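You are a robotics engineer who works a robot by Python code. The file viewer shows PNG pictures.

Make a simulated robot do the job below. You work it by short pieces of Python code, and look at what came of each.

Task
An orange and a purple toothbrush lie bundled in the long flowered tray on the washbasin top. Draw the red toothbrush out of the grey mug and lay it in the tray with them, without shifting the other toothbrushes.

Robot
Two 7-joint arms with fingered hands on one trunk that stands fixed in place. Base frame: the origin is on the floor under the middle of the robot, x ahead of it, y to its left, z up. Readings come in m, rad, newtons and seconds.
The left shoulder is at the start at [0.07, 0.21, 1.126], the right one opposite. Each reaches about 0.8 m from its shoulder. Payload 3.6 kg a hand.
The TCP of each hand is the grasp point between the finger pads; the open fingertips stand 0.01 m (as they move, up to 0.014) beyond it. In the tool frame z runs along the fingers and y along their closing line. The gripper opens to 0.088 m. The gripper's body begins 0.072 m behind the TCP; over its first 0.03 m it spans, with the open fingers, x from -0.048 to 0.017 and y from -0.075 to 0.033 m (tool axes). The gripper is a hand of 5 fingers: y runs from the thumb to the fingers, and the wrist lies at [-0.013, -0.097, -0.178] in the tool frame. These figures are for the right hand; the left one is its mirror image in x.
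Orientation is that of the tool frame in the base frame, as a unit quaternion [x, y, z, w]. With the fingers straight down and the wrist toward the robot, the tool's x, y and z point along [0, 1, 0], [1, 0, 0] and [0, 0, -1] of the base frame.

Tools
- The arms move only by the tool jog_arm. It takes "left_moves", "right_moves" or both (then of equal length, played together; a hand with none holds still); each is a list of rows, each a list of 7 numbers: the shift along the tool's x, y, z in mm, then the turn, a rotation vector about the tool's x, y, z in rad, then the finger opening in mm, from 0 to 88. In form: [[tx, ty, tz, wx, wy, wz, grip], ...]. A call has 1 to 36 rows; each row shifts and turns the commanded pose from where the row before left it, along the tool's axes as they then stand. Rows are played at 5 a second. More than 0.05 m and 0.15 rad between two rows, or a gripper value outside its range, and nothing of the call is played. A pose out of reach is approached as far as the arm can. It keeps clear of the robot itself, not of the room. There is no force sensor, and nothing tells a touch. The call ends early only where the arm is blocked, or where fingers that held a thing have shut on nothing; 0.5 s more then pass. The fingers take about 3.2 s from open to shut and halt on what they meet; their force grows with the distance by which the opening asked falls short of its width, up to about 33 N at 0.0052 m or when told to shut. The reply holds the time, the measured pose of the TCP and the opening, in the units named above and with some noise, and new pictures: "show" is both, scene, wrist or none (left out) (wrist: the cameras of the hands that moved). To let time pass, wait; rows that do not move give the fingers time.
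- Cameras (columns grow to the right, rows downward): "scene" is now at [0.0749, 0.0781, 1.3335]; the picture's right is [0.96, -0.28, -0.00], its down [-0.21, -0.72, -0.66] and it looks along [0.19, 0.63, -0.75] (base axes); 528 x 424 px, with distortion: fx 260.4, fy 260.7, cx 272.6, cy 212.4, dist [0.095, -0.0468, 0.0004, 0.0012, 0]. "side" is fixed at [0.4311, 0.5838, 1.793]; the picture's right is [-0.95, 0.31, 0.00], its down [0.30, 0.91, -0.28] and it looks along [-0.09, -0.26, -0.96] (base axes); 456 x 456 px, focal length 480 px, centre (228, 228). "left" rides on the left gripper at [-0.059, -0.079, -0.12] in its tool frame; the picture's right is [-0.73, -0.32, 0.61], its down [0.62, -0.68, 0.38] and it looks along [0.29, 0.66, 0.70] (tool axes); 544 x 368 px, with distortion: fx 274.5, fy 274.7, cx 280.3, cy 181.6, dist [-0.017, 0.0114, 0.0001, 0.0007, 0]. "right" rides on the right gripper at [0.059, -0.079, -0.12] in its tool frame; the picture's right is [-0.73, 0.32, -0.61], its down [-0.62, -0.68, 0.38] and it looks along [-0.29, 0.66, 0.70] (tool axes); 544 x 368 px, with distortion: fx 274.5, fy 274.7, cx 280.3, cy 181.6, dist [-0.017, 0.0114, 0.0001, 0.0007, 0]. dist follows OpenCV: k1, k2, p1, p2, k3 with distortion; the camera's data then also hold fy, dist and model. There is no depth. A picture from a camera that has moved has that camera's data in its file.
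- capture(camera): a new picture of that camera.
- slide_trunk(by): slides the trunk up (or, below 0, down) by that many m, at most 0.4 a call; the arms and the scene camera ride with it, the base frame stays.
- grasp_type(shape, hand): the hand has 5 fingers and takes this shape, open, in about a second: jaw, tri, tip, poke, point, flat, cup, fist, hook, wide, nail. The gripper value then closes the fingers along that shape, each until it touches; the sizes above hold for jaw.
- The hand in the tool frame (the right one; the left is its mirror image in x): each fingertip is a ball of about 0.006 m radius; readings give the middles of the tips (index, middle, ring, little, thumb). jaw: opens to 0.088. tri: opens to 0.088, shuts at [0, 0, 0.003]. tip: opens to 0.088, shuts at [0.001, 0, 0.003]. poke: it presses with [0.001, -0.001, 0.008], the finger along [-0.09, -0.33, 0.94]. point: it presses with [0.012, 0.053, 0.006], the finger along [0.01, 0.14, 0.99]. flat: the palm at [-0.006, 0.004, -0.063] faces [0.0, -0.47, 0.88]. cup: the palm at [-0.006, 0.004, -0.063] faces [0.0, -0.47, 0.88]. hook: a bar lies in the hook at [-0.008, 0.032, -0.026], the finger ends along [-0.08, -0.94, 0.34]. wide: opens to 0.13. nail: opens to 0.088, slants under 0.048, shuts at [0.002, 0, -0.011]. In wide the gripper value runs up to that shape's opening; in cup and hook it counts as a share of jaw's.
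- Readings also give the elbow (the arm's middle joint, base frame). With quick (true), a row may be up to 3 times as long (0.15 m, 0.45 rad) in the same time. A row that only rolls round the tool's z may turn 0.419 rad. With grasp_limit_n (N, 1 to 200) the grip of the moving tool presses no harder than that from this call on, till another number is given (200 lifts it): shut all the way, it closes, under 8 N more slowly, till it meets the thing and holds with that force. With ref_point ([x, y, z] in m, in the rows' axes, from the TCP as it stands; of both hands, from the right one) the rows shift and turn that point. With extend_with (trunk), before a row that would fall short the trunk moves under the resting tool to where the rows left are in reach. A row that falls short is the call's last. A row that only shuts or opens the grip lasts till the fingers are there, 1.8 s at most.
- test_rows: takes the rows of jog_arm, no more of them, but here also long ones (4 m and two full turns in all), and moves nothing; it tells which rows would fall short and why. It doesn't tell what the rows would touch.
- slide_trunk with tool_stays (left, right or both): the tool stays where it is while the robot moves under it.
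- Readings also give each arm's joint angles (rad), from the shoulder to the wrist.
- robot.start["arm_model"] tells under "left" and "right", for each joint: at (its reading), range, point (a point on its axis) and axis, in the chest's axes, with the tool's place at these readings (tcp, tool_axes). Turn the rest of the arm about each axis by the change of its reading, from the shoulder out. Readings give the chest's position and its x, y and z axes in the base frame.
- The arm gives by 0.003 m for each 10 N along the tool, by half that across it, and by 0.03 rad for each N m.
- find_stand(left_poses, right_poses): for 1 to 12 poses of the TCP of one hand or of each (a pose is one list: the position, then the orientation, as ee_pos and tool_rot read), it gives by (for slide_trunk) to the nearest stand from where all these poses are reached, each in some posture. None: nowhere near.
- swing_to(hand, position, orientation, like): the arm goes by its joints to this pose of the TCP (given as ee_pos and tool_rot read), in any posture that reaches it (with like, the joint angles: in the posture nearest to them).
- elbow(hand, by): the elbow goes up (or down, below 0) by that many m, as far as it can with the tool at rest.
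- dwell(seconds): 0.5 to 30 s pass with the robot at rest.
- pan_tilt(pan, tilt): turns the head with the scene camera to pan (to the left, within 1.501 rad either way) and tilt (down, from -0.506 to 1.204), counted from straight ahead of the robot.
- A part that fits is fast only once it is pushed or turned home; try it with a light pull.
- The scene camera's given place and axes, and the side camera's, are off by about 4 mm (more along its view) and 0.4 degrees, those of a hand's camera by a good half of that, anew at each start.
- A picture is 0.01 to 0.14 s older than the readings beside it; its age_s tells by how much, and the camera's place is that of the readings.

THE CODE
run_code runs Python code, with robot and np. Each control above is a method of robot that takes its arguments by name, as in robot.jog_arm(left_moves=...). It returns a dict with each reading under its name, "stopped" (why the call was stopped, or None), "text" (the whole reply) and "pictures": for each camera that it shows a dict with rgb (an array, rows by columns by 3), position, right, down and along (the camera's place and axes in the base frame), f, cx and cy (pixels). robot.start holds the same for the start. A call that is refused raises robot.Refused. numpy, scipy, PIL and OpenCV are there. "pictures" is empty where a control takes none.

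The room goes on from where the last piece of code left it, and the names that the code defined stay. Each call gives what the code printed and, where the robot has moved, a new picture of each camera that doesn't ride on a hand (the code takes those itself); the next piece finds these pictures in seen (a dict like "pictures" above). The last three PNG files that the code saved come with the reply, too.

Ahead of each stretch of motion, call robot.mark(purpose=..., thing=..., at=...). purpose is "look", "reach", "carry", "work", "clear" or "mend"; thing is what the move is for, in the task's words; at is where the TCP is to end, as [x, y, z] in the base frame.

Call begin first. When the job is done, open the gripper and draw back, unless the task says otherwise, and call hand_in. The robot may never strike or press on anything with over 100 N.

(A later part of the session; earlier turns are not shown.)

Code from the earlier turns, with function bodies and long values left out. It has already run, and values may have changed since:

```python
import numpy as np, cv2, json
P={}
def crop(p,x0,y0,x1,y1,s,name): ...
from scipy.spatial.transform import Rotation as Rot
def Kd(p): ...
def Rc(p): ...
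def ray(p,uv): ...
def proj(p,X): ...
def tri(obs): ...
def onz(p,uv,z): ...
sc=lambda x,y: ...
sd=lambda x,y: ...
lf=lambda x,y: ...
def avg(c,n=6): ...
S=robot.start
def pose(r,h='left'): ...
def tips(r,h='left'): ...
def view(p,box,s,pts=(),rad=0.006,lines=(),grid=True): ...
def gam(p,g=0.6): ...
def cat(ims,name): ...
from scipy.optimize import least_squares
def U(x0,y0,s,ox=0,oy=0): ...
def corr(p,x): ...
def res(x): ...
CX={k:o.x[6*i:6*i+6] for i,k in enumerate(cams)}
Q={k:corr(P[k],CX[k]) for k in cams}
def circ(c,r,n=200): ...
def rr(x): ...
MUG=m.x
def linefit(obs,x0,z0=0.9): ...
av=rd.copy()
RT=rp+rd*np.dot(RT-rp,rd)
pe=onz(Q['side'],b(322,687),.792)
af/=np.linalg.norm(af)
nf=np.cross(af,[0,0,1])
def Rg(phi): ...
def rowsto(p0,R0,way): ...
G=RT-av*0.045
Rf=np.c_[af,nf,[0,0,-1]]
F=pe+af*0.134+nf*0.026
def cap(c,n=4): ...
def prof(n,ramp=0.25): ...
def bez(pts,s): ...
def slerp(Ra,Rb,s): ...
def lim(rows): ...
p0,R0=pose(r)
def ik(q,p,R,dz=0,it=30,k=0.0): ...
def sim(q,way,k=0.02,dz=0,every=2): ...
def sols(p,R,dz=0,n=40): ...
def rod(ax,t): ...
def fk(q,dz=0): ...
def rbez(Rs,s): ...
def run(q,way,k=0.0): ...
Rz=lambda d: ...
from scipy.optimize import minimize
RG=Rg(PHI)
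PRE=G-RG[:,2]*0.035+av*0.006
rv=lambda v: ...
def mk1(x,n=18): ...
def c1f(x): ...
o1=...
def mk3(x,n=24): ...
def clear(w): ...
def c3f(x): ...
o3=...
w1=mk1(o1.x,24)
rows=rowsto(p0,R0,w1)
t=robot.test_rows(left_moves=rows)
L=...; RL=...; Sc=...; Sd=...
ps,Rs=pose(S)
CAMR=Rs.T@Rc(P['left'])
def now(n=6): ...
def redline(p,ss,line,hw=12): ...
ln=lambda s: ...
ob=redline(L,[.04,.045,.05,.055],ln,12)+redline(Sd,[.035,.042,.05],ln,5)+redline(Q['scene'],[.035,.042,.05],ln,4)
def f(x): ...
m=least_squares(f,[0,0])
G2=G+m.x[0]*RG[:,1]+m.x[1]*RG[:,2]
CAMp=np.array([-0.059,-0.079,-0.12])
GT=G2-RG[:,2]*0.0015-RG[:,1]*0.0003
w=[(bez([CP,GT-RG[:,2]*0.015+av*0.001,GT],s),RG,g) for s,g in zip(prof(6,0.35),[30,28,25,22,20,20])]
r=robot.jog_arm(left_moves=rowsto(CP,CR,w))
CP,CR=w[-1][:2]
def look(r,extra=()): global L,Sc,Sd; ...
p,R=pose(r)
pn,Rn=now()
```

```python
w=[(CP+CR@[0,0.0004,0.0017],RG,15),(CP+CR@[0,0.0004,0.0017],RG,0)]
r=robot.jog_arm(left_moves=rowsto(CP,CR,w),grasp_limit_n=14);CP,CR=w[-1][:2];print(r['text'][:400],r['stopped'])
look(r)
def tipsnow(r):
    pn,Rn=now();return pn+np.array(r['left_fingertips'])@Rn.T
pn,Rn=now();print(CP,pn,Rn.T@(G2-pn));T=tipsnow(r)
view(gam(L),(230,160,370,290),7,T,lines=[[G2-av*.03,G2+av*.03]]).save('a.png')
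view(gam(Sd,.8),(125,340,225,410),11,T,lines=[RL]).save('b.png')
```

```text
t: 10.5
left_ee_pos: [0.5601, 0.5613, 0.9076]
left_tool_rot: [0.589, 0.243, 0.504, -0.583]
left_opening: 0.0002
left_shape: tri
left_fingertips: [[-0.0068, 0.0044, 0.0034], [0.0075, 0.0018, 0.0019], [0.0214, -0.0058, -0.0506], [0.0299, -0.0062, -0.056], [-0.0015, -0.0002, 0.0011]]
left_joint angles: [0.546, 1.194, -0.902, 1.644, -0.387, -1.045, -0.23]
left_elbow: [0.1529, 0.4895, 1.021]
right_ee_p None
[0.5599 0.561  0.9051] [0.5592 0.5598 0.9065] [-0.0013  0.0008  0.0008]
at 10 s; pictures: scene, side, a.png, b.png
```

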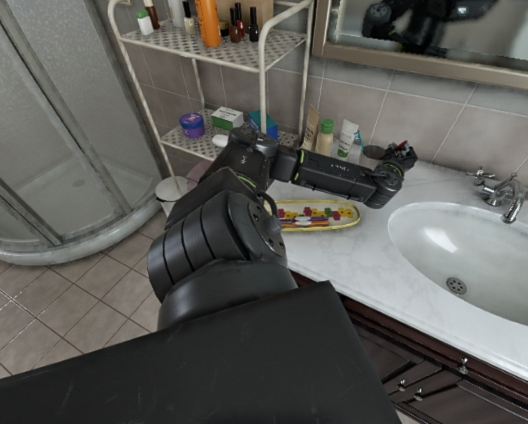

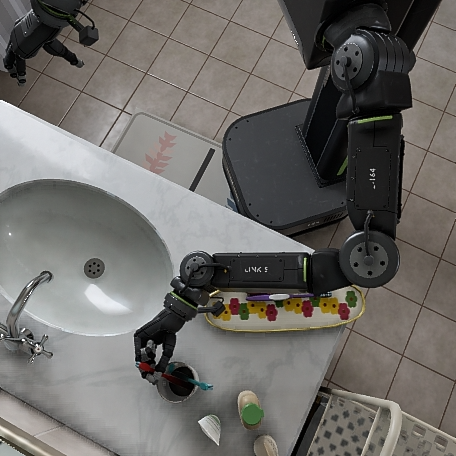

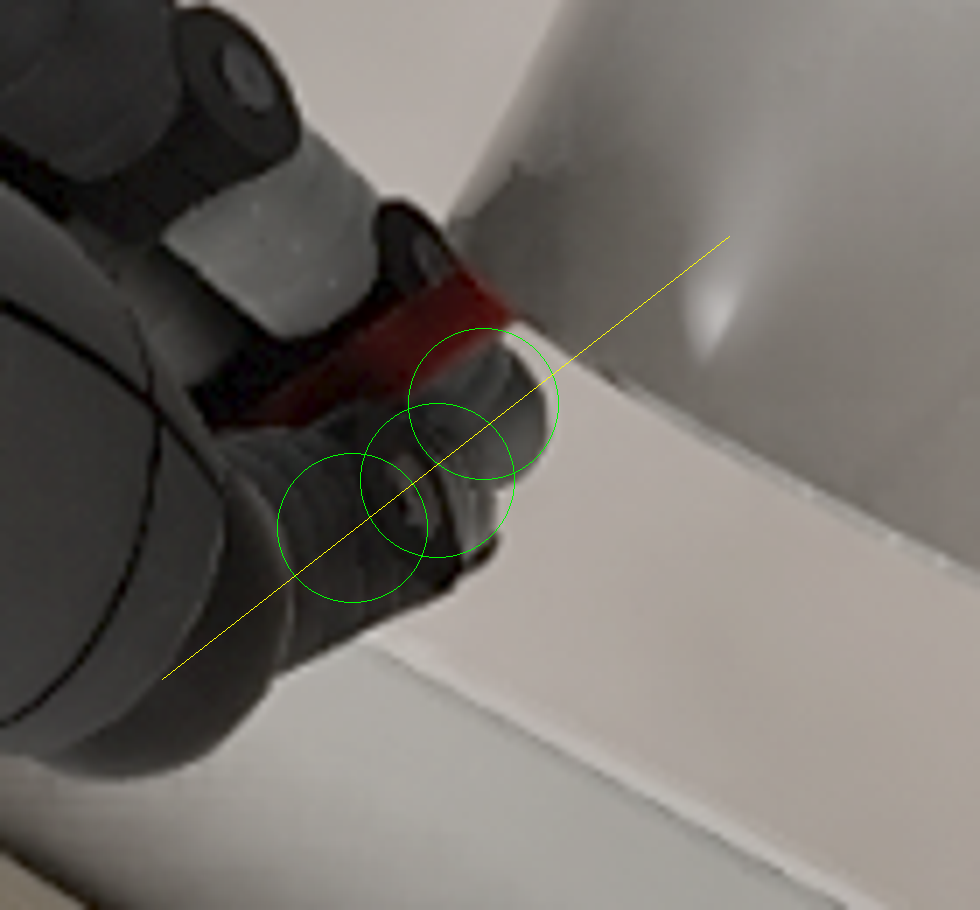

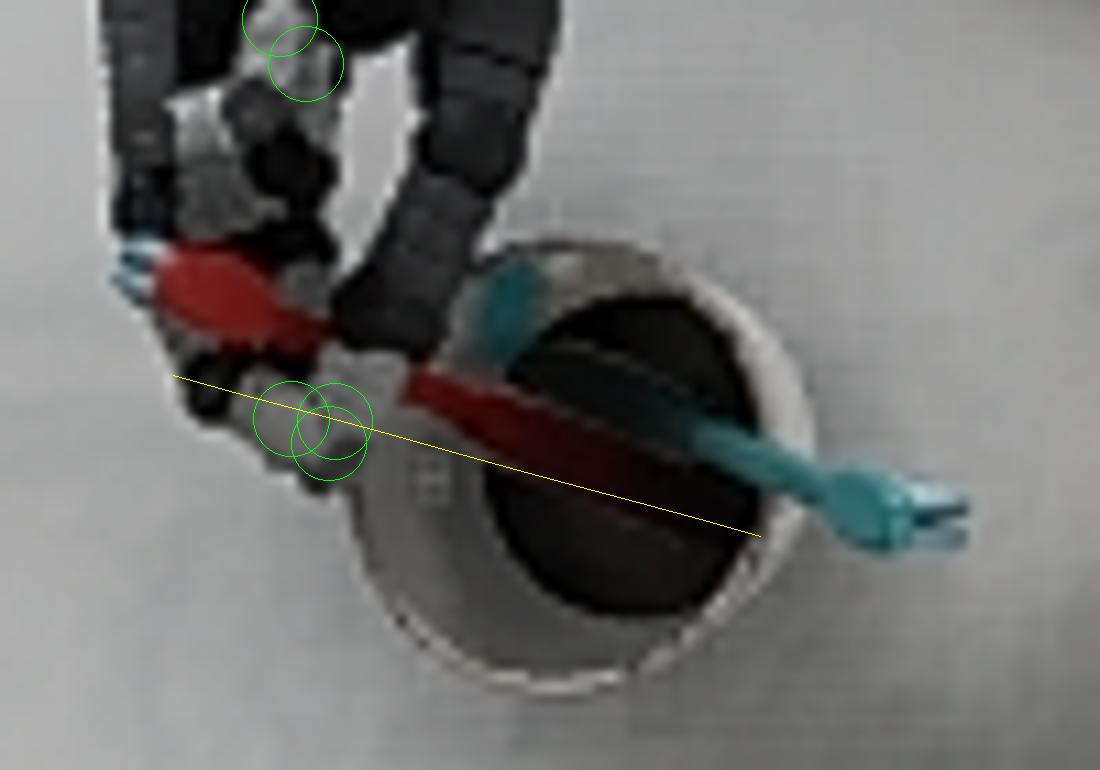

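```python
L1,Sc1,Sd1=L,Sc,Sd
look(r)
cat([view(gam(Q['side'],.55),(150,352,222,412),9),view(gam(Sd,.55),(150,352,222,412),9)],'a.png')
view(gam(L),(0,0,544,368),2,lines=[circ(MUG,MUG[3])]).save('b.png')
cat([view(gam(Sc,.6),(345,120,425,190),9,T),view(gam(Sd,.5),(128,345,178,392),13)],'c.png')
```

```text
at 10 s; pictures: a.png, b.png, c.png
```

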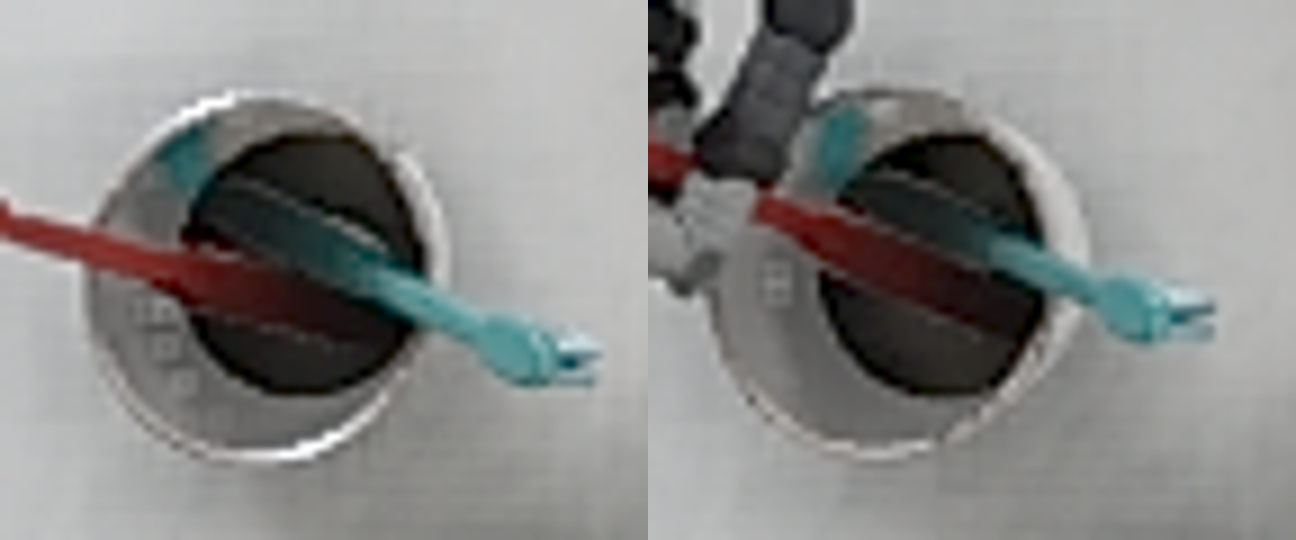

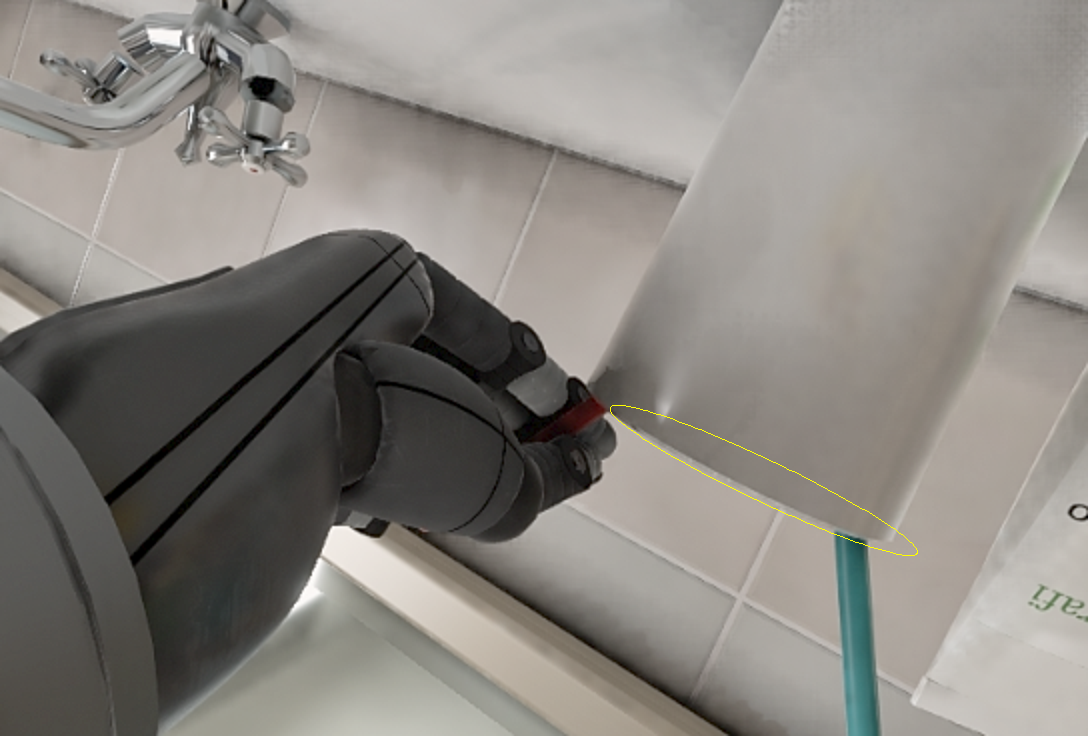

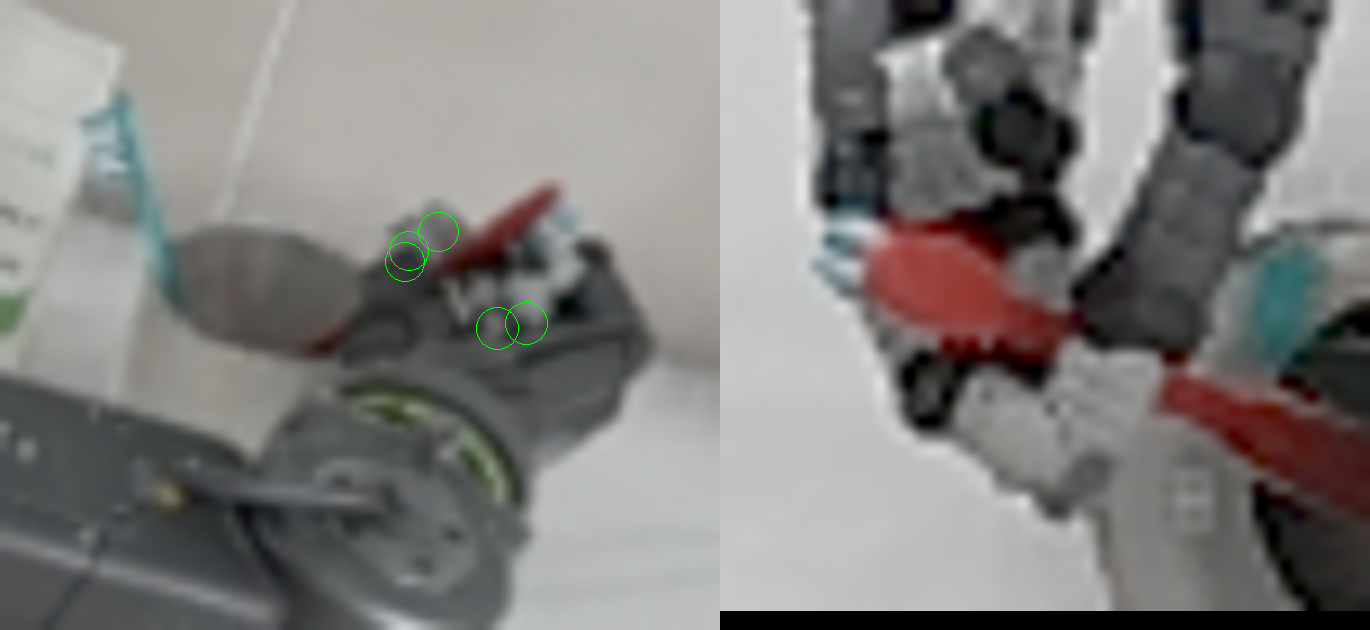

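```python
for i in range(10):
    c_=robot.capture(camera='left');p_=c_['pictures']['left'];R_=Rc(p_)@CAMR.T;print(p_['position'],p_['position']-R_@CAMp,Rot.from_matrix(CR.T@R_).as_rotvec(),p_['age_s'])
pn,Rn=now()
e=U(230,160,7);f_=U(125,340,11);g_=U(345,120,9)
robs=[(L1,e(480,298)),(L1,e(400,345)),(L1,e(330,385)),(Sd,f_(215,297)),(Sd,f_(310,335)),(Sd,f_(425,384)),(Sd,f_(560,446)),(Sd,f_(690,505)),(Sc,g_(550,192)),(Sc,g_(470,252)),(Sc,g_(325,345))]
rp2,rd2=linefit(robs,[.555,.55,.4,-.4],0.905);print(rp2,rd2)
dd=Rn.T@rd2;pp_=Rn.T@(rp2-pn);pp_-=dd*pp_[0]/dd[0];print('in tool',pp_,dd)
h_=U(128,345,13,720)
print('thumb IP',Rn.T@(tri([(L1,e(400,505)),(Sd,h_(1135,305))])[0]-pn))
print('index DIP',Rn.T@(tri([(L1,e(390,290)),(Sd,h_(975,400))])[0]-pn))
```

```text
[0.4309 0.4816 0.8673] [0.5592 0.5598 0.9065] [ 0.0004 -0.0014  0.0007] 0.096
[0.4309 0.4816 0.8673] [0.5592 0.5598 0.9065] [ 0.0004 -0.0014  0.0007] 0.096
[0.4309 0.4816 0.8673] [0.5592 0.5598 0.9065] [ 0.0004 -0.0014  0.0007] 0.096
[0.4309 0.4816 0.8673] [0.5592 0.5598 0.9065] [ 0.0004 -0.0014  0.0007] 0.096
[0.4309 0.4816 0.8673] [0.5592 0.5598 0.9065] [ 0.0004 -0.0014  0.0007] 0.096
[0.4309 0.4816 0.8673] [0.5592 0.5598 0.9065] [ 0.0004 -0.0014  0.0007] 0.096
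[0.4309 0.4816 0.8673] [0.5592 0.5598 0.9065] [ 0.0004 -0.0014  0.0007] 0.096
[0.4309 0.4816 0.8673] [0.5592 0.5598 0.9065] [ 0.0004 -0.0014  0.0007] 0.096
[0.4309 0.4816 0.8673] [0.5592 0.5598 0.9065] [ 0.0004 -0.0014  0.0007] 0.096
[0.4309 0.4816 0.8673] [0.5592 0.5598 0.9065] [ 0.0004 -0.0014  0.0007] 0.096
[ 0.0003  0.001   0.0016 -0.0002  0.0003  0.0005  0.0001 -0.0002 -0.0012 -0.0001 -0.0019]
[0.5585 0.5482 0.905 ] [ 0.35   -0.3737  0.859 ]
in tool [ 0.      0.0023 -0.0112] [ 0.9967  0.0023 -0.0806]
thumb IP [-0.0038 -0.0084 -0.0143]
index DIP [-0.0044  0.0169 -0.0032]
at 10 s; pictures: none, as the robot has not moved
```

```python
RG2=CR@rv([0,0.08,0]);T2=CP+CR@[0.001,-0.001,-0.0148]
robot.mark(purpose='mend',thing='red toothbrush',at=[float(v) for v in T2])
w=[(CP,CR,20)]+[(CP+(T2-CP)*s,slerp(CR,RG2,s),20) for s in prof(3,0.4)]
r=robot.jog_arm(left_moves=rowsto(CP,CR,w));CP,CR=w[-1][:2];print(r['text'][:400],r['stopped'])
def cap(c,n=1): return corr(avg(c,1),CX[c])
look(r);pn,Rn=now(1);T=tipsnow(r);print(CP,pn)
view(gam(L),(230,160,370,290),7,T).save('a.png')
view(gam(Sd,.7),(128,345,178,392),20).save('b.png')
cat([view(gam(Q['side'],.55),(150,352,222,412),9),view(gam(Sd,.55),(150,352,222,412),9)],'c.png')
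```

```text
t: 12.5
left_ee_pos: [0.5547, 0.5472, 0.9052]
left_tool_rot: [-0.568, -0.219, -0.53, 0.59]
left_opening: 0.0206
left_shape: tri
left_fingertips: [[-0.0075, 0.0161, 0.0046], [0.0067, 0.0161, 0.0032], [0.0211, -0.0061, -0.0472], [0.0313, -0.0068, -0.0517], [0.0005, -0.0163, 0.0013]]
left_joint angles: [0.51, 1.196, -0.922, 1.677, -0.497, -1.073, -0.197]
left_elbow: [0.1524, 0.4861, 1.0181]
right_ee_ None
[0.5548 0.5471 0.9036] [0.553  0.5452 0.9066]
at 13 s; pictures: scene, side, a.png, b.png, c.png
```

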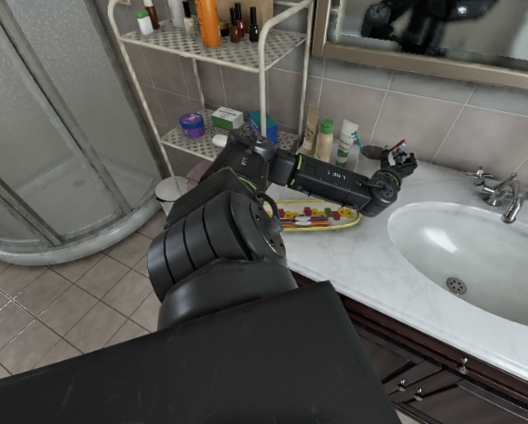

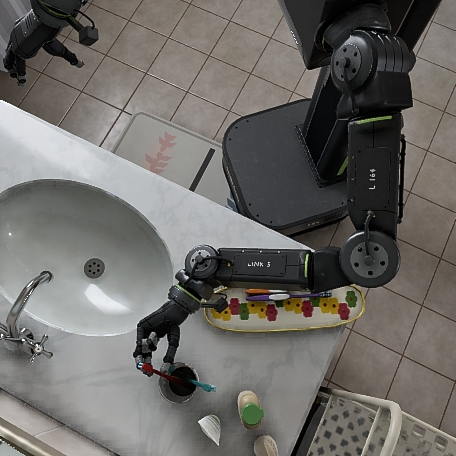

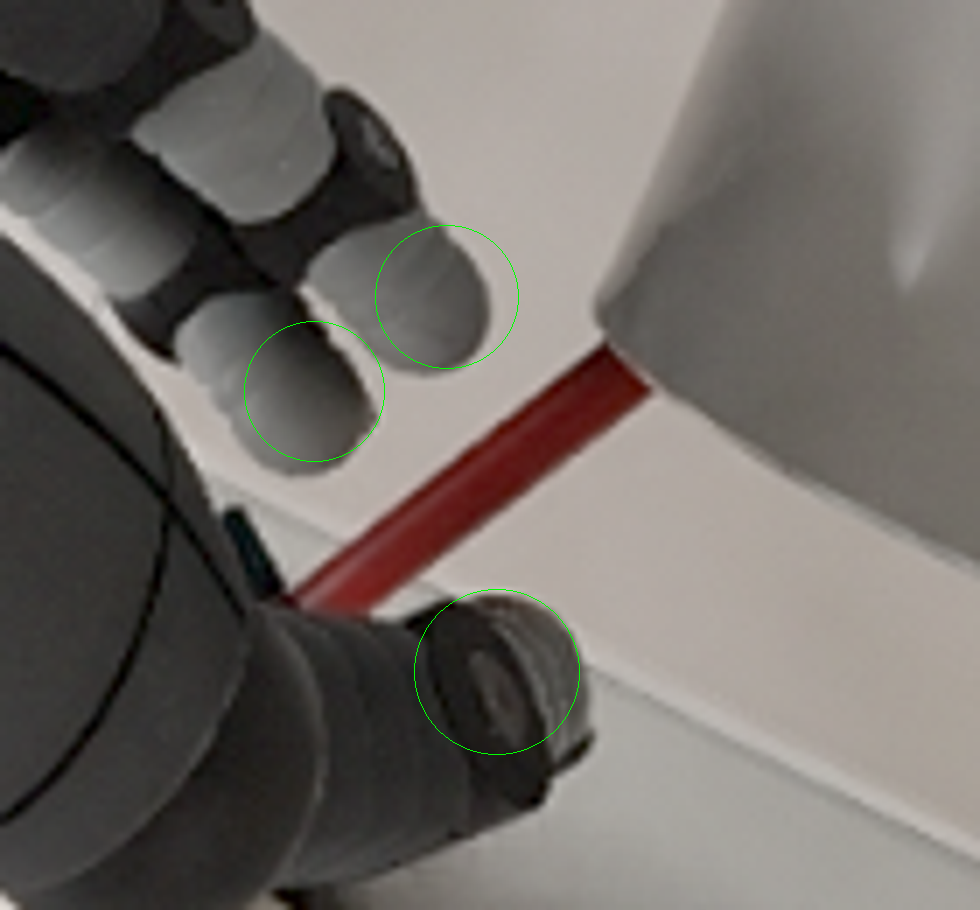

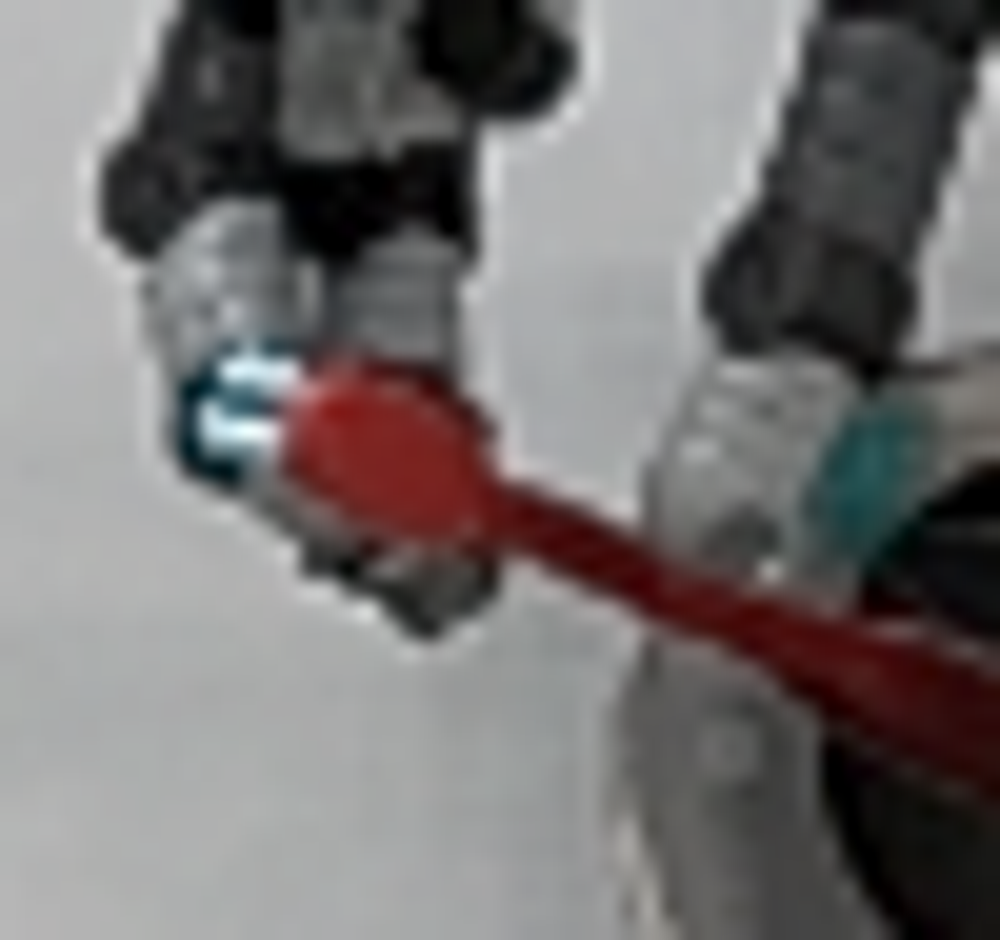

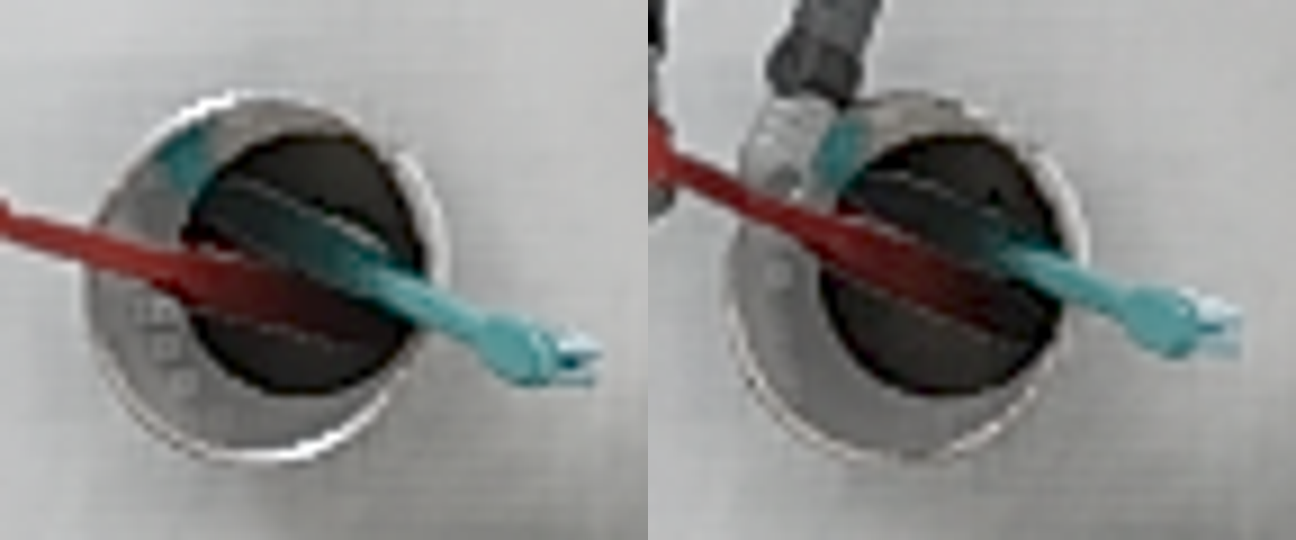

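```python
L2,Sd2=L,Sd
T3=CP+CR@[0,0.0002,0.0021]
robot.mark(purpose='reach',thing='red toothbrush',at=[float(v) for v in T3])
w=[(T3,CR,17),(T3,CR,13),(T3,CR,0),(T3,CR,0)]
r=robot.jog_arm(left_moves=rowsto(CP,CR,w),grasp_limit_n=5);CP,CR=w[-1][:2];print(r['text'][:400],r['stopped'])
look(r);pn,Rn=now(1);T=tipsnow(r);print(CP,pn)
view(gam(L),(230,160,370,290),7,T).save('a.png')
view(gam(Sd,.7),(128,345,178,392),20).save('b.png')
cat([view(gam(Sd2,.55),(130,352,222,412),7),view(gam(Sd,.55),(130,352,222,412),7)],'c.png')
```

```text
t: 14.9
left_ee_pos: [0.5547, 0.548, 0.9059]
left_tool_rot: [-0.568, -0.219, -0.53, 0.59]
left_opening: 0.0026
left_shape: tri
left_fingertips: [[-0.0077, 0.0059, 0.0027], [0.0078, 0.0055, 0.0033], [0.0213, -0.0059, -0.0507], [0.0304, -0.0063, -0.0558], [0.0, -0.0078, 0.0024]]
left_joint angles: [0.511, 1.196, -0.92, 1.674, -0.496, -1.068, -0.197]
left_elbow: [0.1524, 0.4861, 1.0181]
right_ee_pos: None
[0.5557 0.549  0.9041] [0.5544 0.5462 0.906 ]
at 15 s; pictures: scene, side, a.png, b.png, c.png
```

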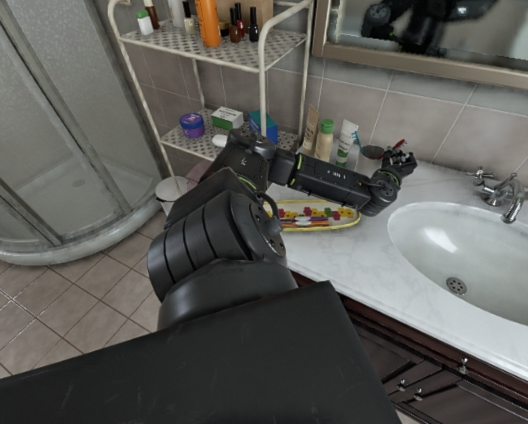

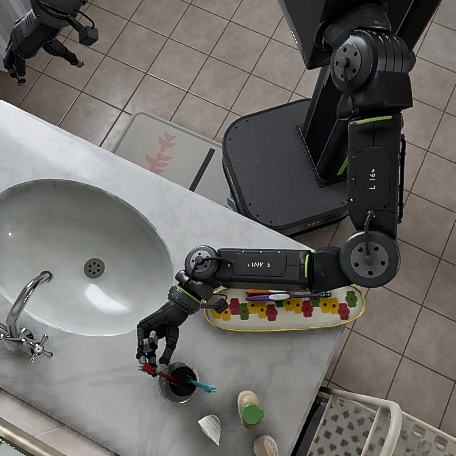

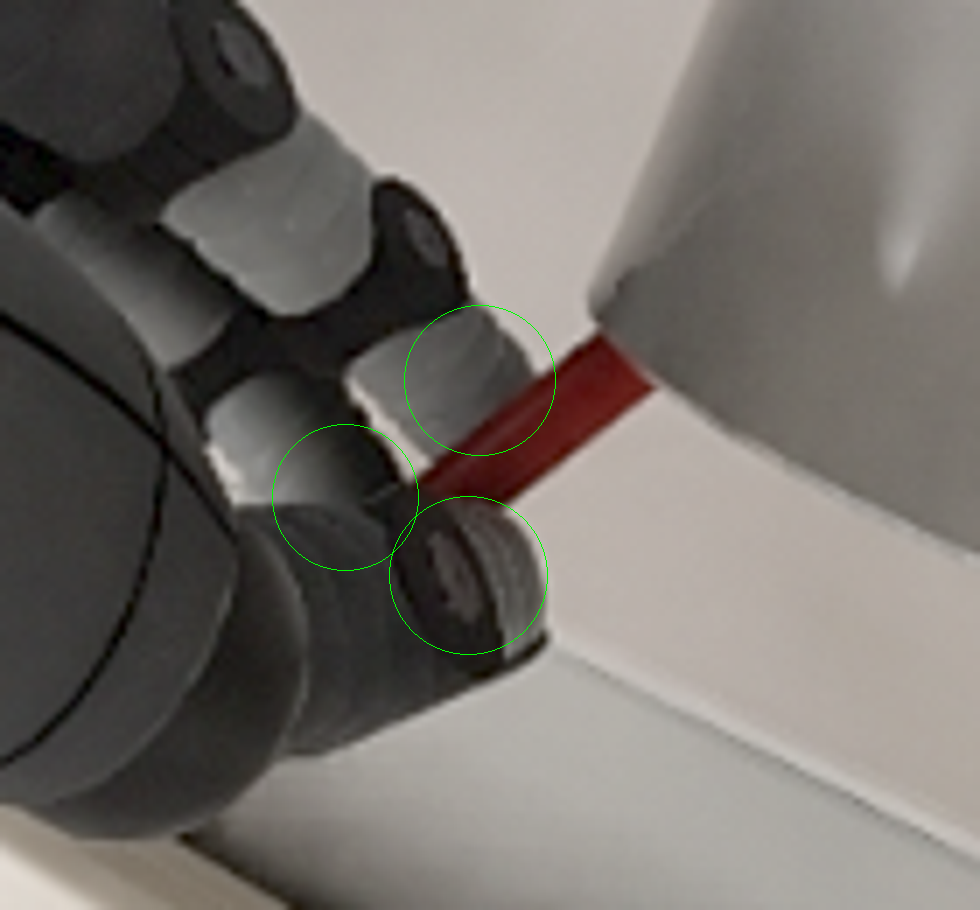

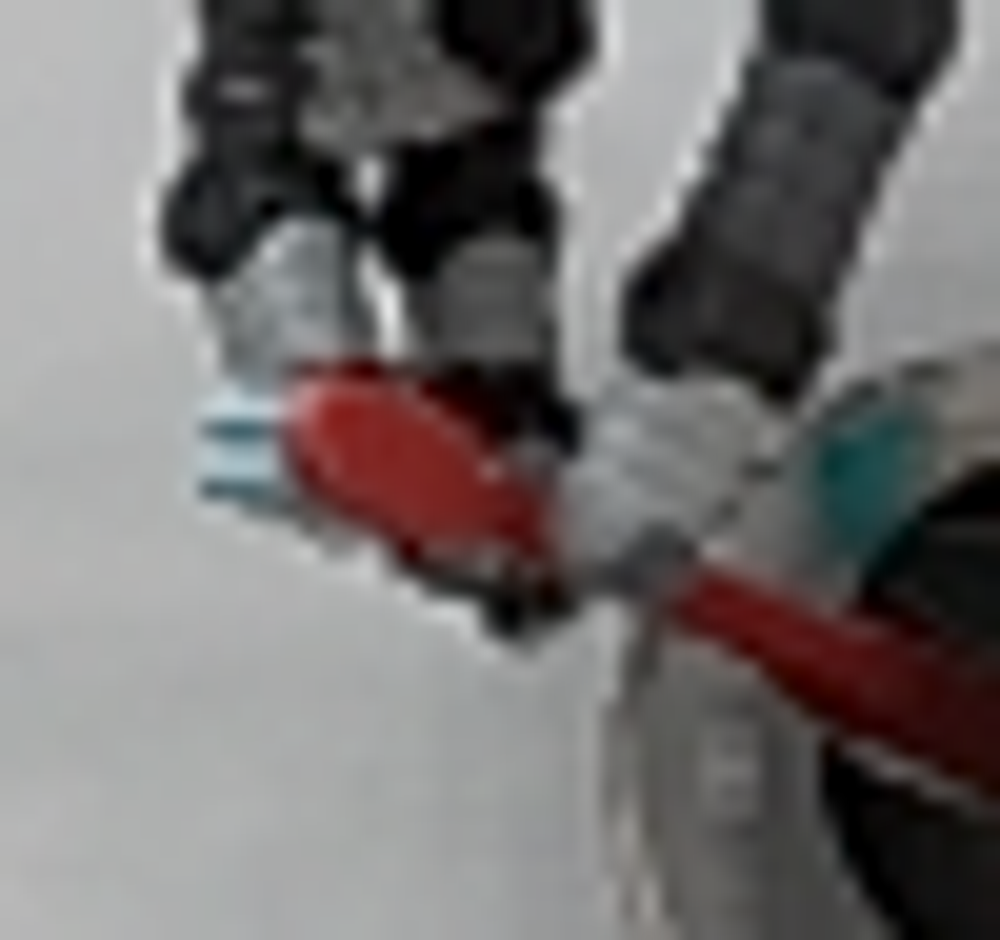

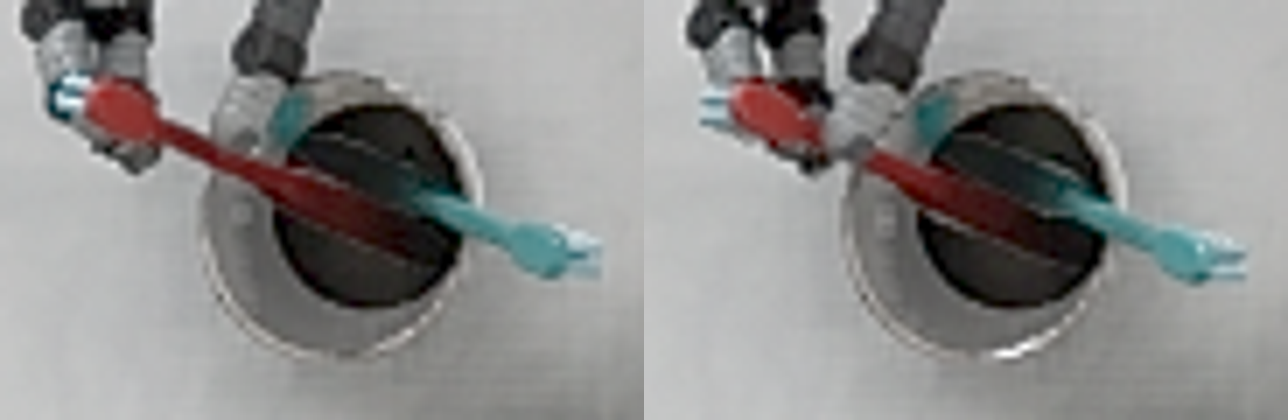

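```python
a2=CR[:,0];h2=np.array([a2[0],a2[1],0]);h2/=np.linalg.norm(h2);l2=np.cross([0,0,1],h2);b2=np.cross(l2,a2);print(a2,l2,b2)
ss=lambda x:(lambda t:t*t*(3-2*t))(np.clip(x,0,1))
w=[]
for s in prof(14,0.3):
    d=0.135*s;w.append((CP+a2*d-b2*0.009*min(1,d/0.025)+l2*0.004*ss(d/0.05),CR,0))
robot.mark(purpose='carry',thing='red toothbrush',at=[float(v) for v in F])
r=robot.jog_arm(left_moves=rowsto(CP,CR,w));CP,CR=w[-1][:2];print(r['text'][:400],r['stopped'])
look(r);pn,Rn=now(1);T=tipsnow(r);print(CP,pn)
BL=lambda:[pn+Rn@[x,-0.001,0.003] for x in np.linspace(-0.134,0.044,12)]
view(gam(L),(0,0,544,368),2,T,lines=[BL()]).save('a.png')
cat([view(gam(Sd,.7),(80,320,230,430),5,lines=[BL()]),view(gam(Sc,.7),(350,80,470,200),5,lines=[BL()])],'b.png')
```

```text
[ 0.3472 -0.3737  0.8601] [ 0.7326  0.6806 -0.    ] [ 0.5854 -0.6302 -0.5101]
t: 18.3
left_ee_pos: [0.6009, 0.5065, 1.0275]
left_tool_rot: [-0.568, -0.219, -0.528, 0.591]
left_opening: 0.0021
left_shape: tri
left_fingertips: [[-0.0077, 0.0059, 0.0027], [0.0085, 0.0058, 0.0032], [0.021, -0.0045, -0.0541], [0.0312, -0.0046, -0.0577], [0.0, -0.0078, 0.0024]]
left_joint angles: [0.796, 1.14, -0.869, 1.777, -0.218, -1.166, -0.595]
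left_elbow: [0.1901, 0.4764, 1.0341]
right_ee_po None
[0.6002 0.5069 1.0248] [0.5996 0.5053 1.0258]
at 18 s; pictures: scene, side, a.png, b.png
```

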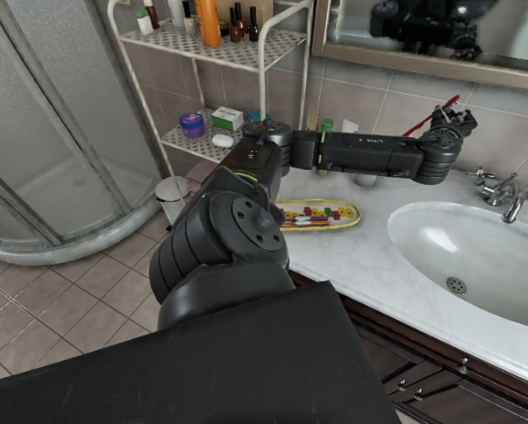

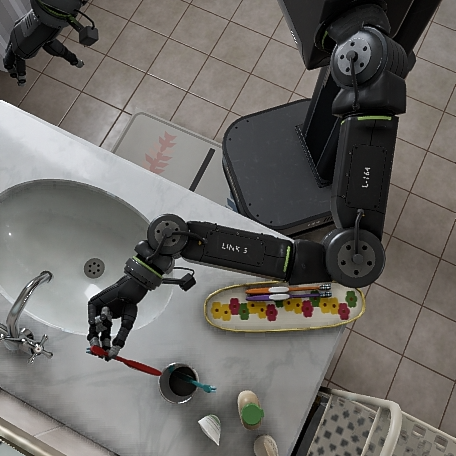

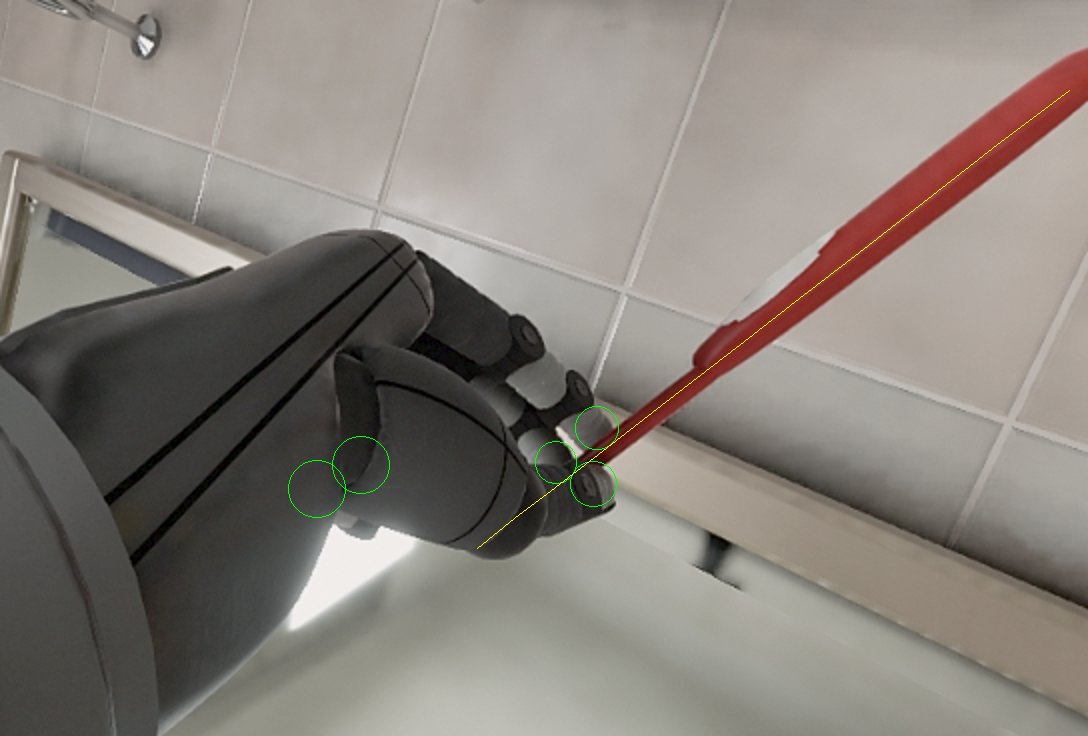

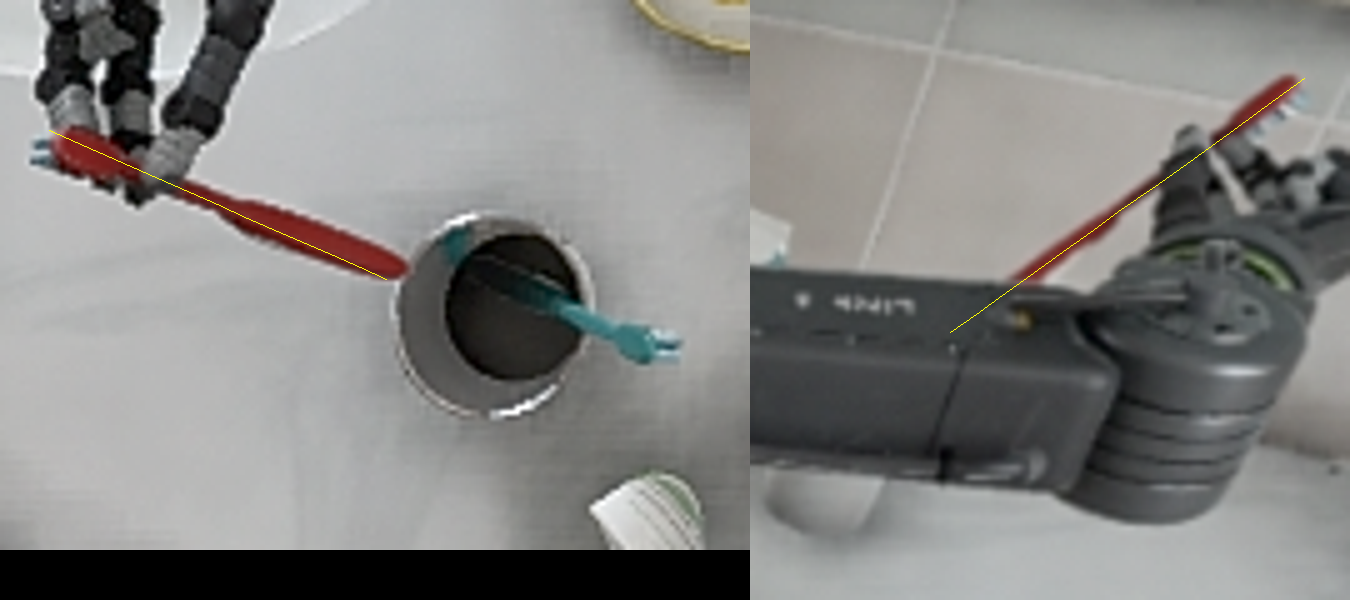

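```python
i_=U(0,0,2);j_=U(80,320,5);k_=U(350,80,5,750)
ob2=[(L,i_(620,438)),(L,i_(690,382)),(L,i_(790,298)),(L,i_(920,195)),(L,i_(1070,85)),(Sd,j_(200,195)),(Sd,j_(300,232)),(Sd,j_(400,268)),(Sd,j_(80,148))]
a_,d_2=linefit(ob2,[.6,.5,.4,-.4],1.025);dd=Rn.T@d_2;pp_=Rn.T@(a_-pn);pp_-=dd*pp_[0]/dd[0];print('in tool',pp_,dd)
o_,v=ray(Sd,j_(410,271));sol=np.linalg.lstsq(np.c_[d_2,-v],o_-a_,rcond=None)[0];print('end',Rn.T@(a_+d_2*sol[0]-pn))
F=pe+af*0.136+nf*0.024;F[2]=0.798
RH=Rf@rv([0,0.22,0]);H=F+[0,0,0.05];print(RH[:,0],H-RH[:,0]*0.137)
qn=np.array(r['left_joint angles']);UP,RU=CP.copy(),CR.copy()
def mk3(x,n=24):
    c1=UP+[-0.06,-0.03,-0.01]+x[:3]*.1;c2=H+[0.04,0,0.07]+x[3:6]*.05
    return [(bez([UP,c1,c2,H],s),rbez([RU,rv(x[6:9])@rv(o3.x[6:9])@Rz(5)@R0@rv([0,0.3,0]),RH],s),0) for s in prof(n)]
def clear(w):
    d=1
    for p,R,g in w:
        for s in [0,0.05,0.1,0.14]:
            X=p-R[:,0]*s
            d=min(d,np.hypot(max(0,np.hypot(*(X[:2]-MUG[:2]))-0.036),max(0,X[2]-0.887))+0.014,np.linalg.norm(X-[0.47,0.613,0.935])-0.02,X[2]-0.786)
    return d
def c3f(x):
    w=mk3(x,16);qs,m,E=run(qn,w);return -min(np.delete(m,3).min(),0.2)-min(m[3],0.15)+10*E+0.15*x@x+20*max(0,0.03-clear(w))
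o4=minimize(c3f,np.zeros(9),method='Nelder-Mead',options=dict(maxfev=500,initial_simplex=np.r_[np.zeros((1,9)),0.2*np.eye(9)]));print(o4.x,o4.fun)
w3=mk3(o4.x,32);q3,m,E=run(qn,w3);print(m,E,q3[-1],clear(w3),lim(rowsto(UP,RU,w3)),abs(np.diff(q3,axis=0)).max(0))
for (p,R,g),q in list(zip(w3,q3))[1::3]:print(p,'end',p-R[:,0]*.14,'g',-R[2].round(2),'elbow',fk(q)[2][3])
print(robot.test_rows(left_moves=rowsto(CP,CR,w3+[(F,Rf,0)]))['text'])
```

```text
[-0.0003 -0.0002  0.0007  0.0006 -0.0007 -0.0003 -0.0002  0.0002  0.0003]
in tool [ 0.     -0.0008  0.003 ] [0.9993 0.0116 0.0347]
end [-0.1454 -0.0024 -0.002 ]
[-0.941   0.2588  0.2182] [0.3579 0.4892 0.8181]
[ 0.1759  0.0991  0.0409  0.1845  0.1624 -0.0978 -0.1154  0.0956  0.0546] -0.19041165902085544
[1.5983 0.458  1.2507 0.123  2.0968 0.1017 1.0159] 1.1770606582621382e-08 [ 0.6448  1.9892 -1.3106  2.3422  0.7655 -1.312   1.9861] 0.027986274770226218 (32, np.float64(22.302368060607115), np.float64(0.13181881976299964)) [0.0654 0.1198 0.0882 0.0424 0.0841 0.0731 0.1873]
[0.5988 0.5063 1.0246] end [0.5504 0.5537 0.902 ] g [-0.88  0.43 -0.22] elbow [0.1905 0.4769 1.0342]
[0.589  0.5038 1.0224] end [0.5429 0.5249 0.8919] g [-0.93  0.36 -0.05] elbow [0.1881 0.4792 1.0379]
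[0.5614 0.5018 1.0142] end [0.5234 0.4759 0.8819] g [-0.94  0.21  0.25] elbow [0.1724 0.4886 1.0482]
[0.5142 0.5032 0.9976] end [0.4934 0.4296 0.8804] g [-0.84  0.05  0.54] elbow [0.1322 0.5068 1.0787]
[0.4575 0.5075 0.9756] end [0.4608 0.4023 0.8832] g [-0.66 -0.07  0.75] elbow [0.0811 0.5151 1.158 ]
[0.3968 0.5133 0.9496] end [0.4293 0.394  0.8839] g [-0.47 -0.13  0.87] elbow [0.0419 0.5022 1.2164]
[0.3377 0.5192 0.9215] end [0.4021 0.4028 0.8779] g [-0.31 -0.13  0.94] elbow [0.0123 0.4909 1.2364]
[0.2856 0.5237 0.8927] end [0.3813 0.426  0.863 ] g [-0.21 -0.09  0.97] elbow [-0.0024  0.4865  1.2389]
[0.2486 0.5256 0.8673] end [0.368  0.4575 0.8409] g [-0.19 -0.03  0.98] elbow [0.0009 0.4911 1.2291]
[0.2329 0.5251 0.8526] end [0.3623 0.4804 0.8237] g [-0.21 -0.01  0.98] elbow [0.0112 0.4979 1.2157]
[0.229  0.5246 0.848 ] end [0.3608 0.4884 0.8174] g [-0.22 -0.    0.98] elbow [0.0159 0.5006 1.2098]
every row is in reach
left fingertips at the last pose, as now bent (base frame): [[0.237, 0.528, 0.796], [0.223, 0.532, 0.796], [0.208, 0.526, 0.853], [0.198, 0.527, 0.857], [0.227, 0.516, 0.797]]
at 18 s; pictures: scene, side
```

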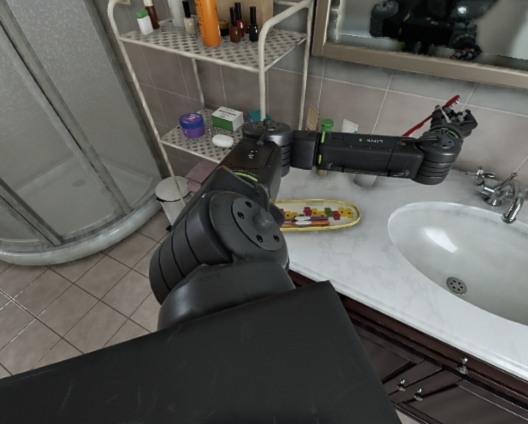

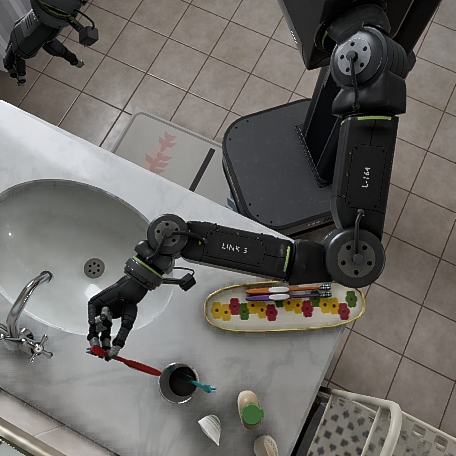

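```python
x=o4.x;c1=UP+[-0.06,-0.03,0.0]+x[:3]*.1;c2=H+[0.04,0,0.07]+x[3:6]*.05;RM=rv(x[6:9])@rv(o3.x[6:9])@Rz(5)@R0@rv([0,0.3,0])
path=lambda s:(bez([UP,c1,c2,H],s),rbez([RU,RM,RH],s),0)
w=[path(0.7*s) for s in prof(20,0.18)];rows=rowsto(CP,CR,w);print(lim(rows))
r=robot.jog_arm(left_moves=rows);CP,CR=w[-1][:2];print(r['text'][:400],r['stopped'])
look(r);pn,Rn=now(1);T=tipsnow(r);print(CP,pn)
BL=lambda:[pn+Rn@(pp_+dd*x) for x in np.linspace(-0.14,0.04,12)]
view(gam(L),(0,0,544,368),2,T,lines=[BL()]).save('a.png')
cat([view(gam(Sd,.7),(190,220,380,350),4,lines=[BL()]),view(gam(Sc,.7),(270,130,400,250),4,lines=[BL()])],'b.png')
```

```text
(20, np.float64(22.93703607661545), np.float64(0.14564673043071963))
t: 22.9
left_ee_pos: [0.3233, 0.5179, 0.9167]
left_tool_rot: [0.482, 0.863, 0.122, -0.092]
left_opening: 0.0011
left_shape: tri
left_fingertips: [[-0.0077, 0.0059, 0.0027], [0.0085, 0.0058, 0.0032], [0.021, -0.0045, -0.0541], [0.0312, -0.0046, -0.0577], [0.0002, -0.0078, 0.0034]]
left_joint angles: [0.648, 2.091, -1.133, 2.379, 0.583, -0.958, 1.433]
left_elbow: [0.0002, 0.4926, 1.2396]
right_ee_po None
[0.3229 0.5206 0.9157] [0.3237 0.5172 0.9173]
at 23 s; pictures: scene, side, a.png, b.png
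```

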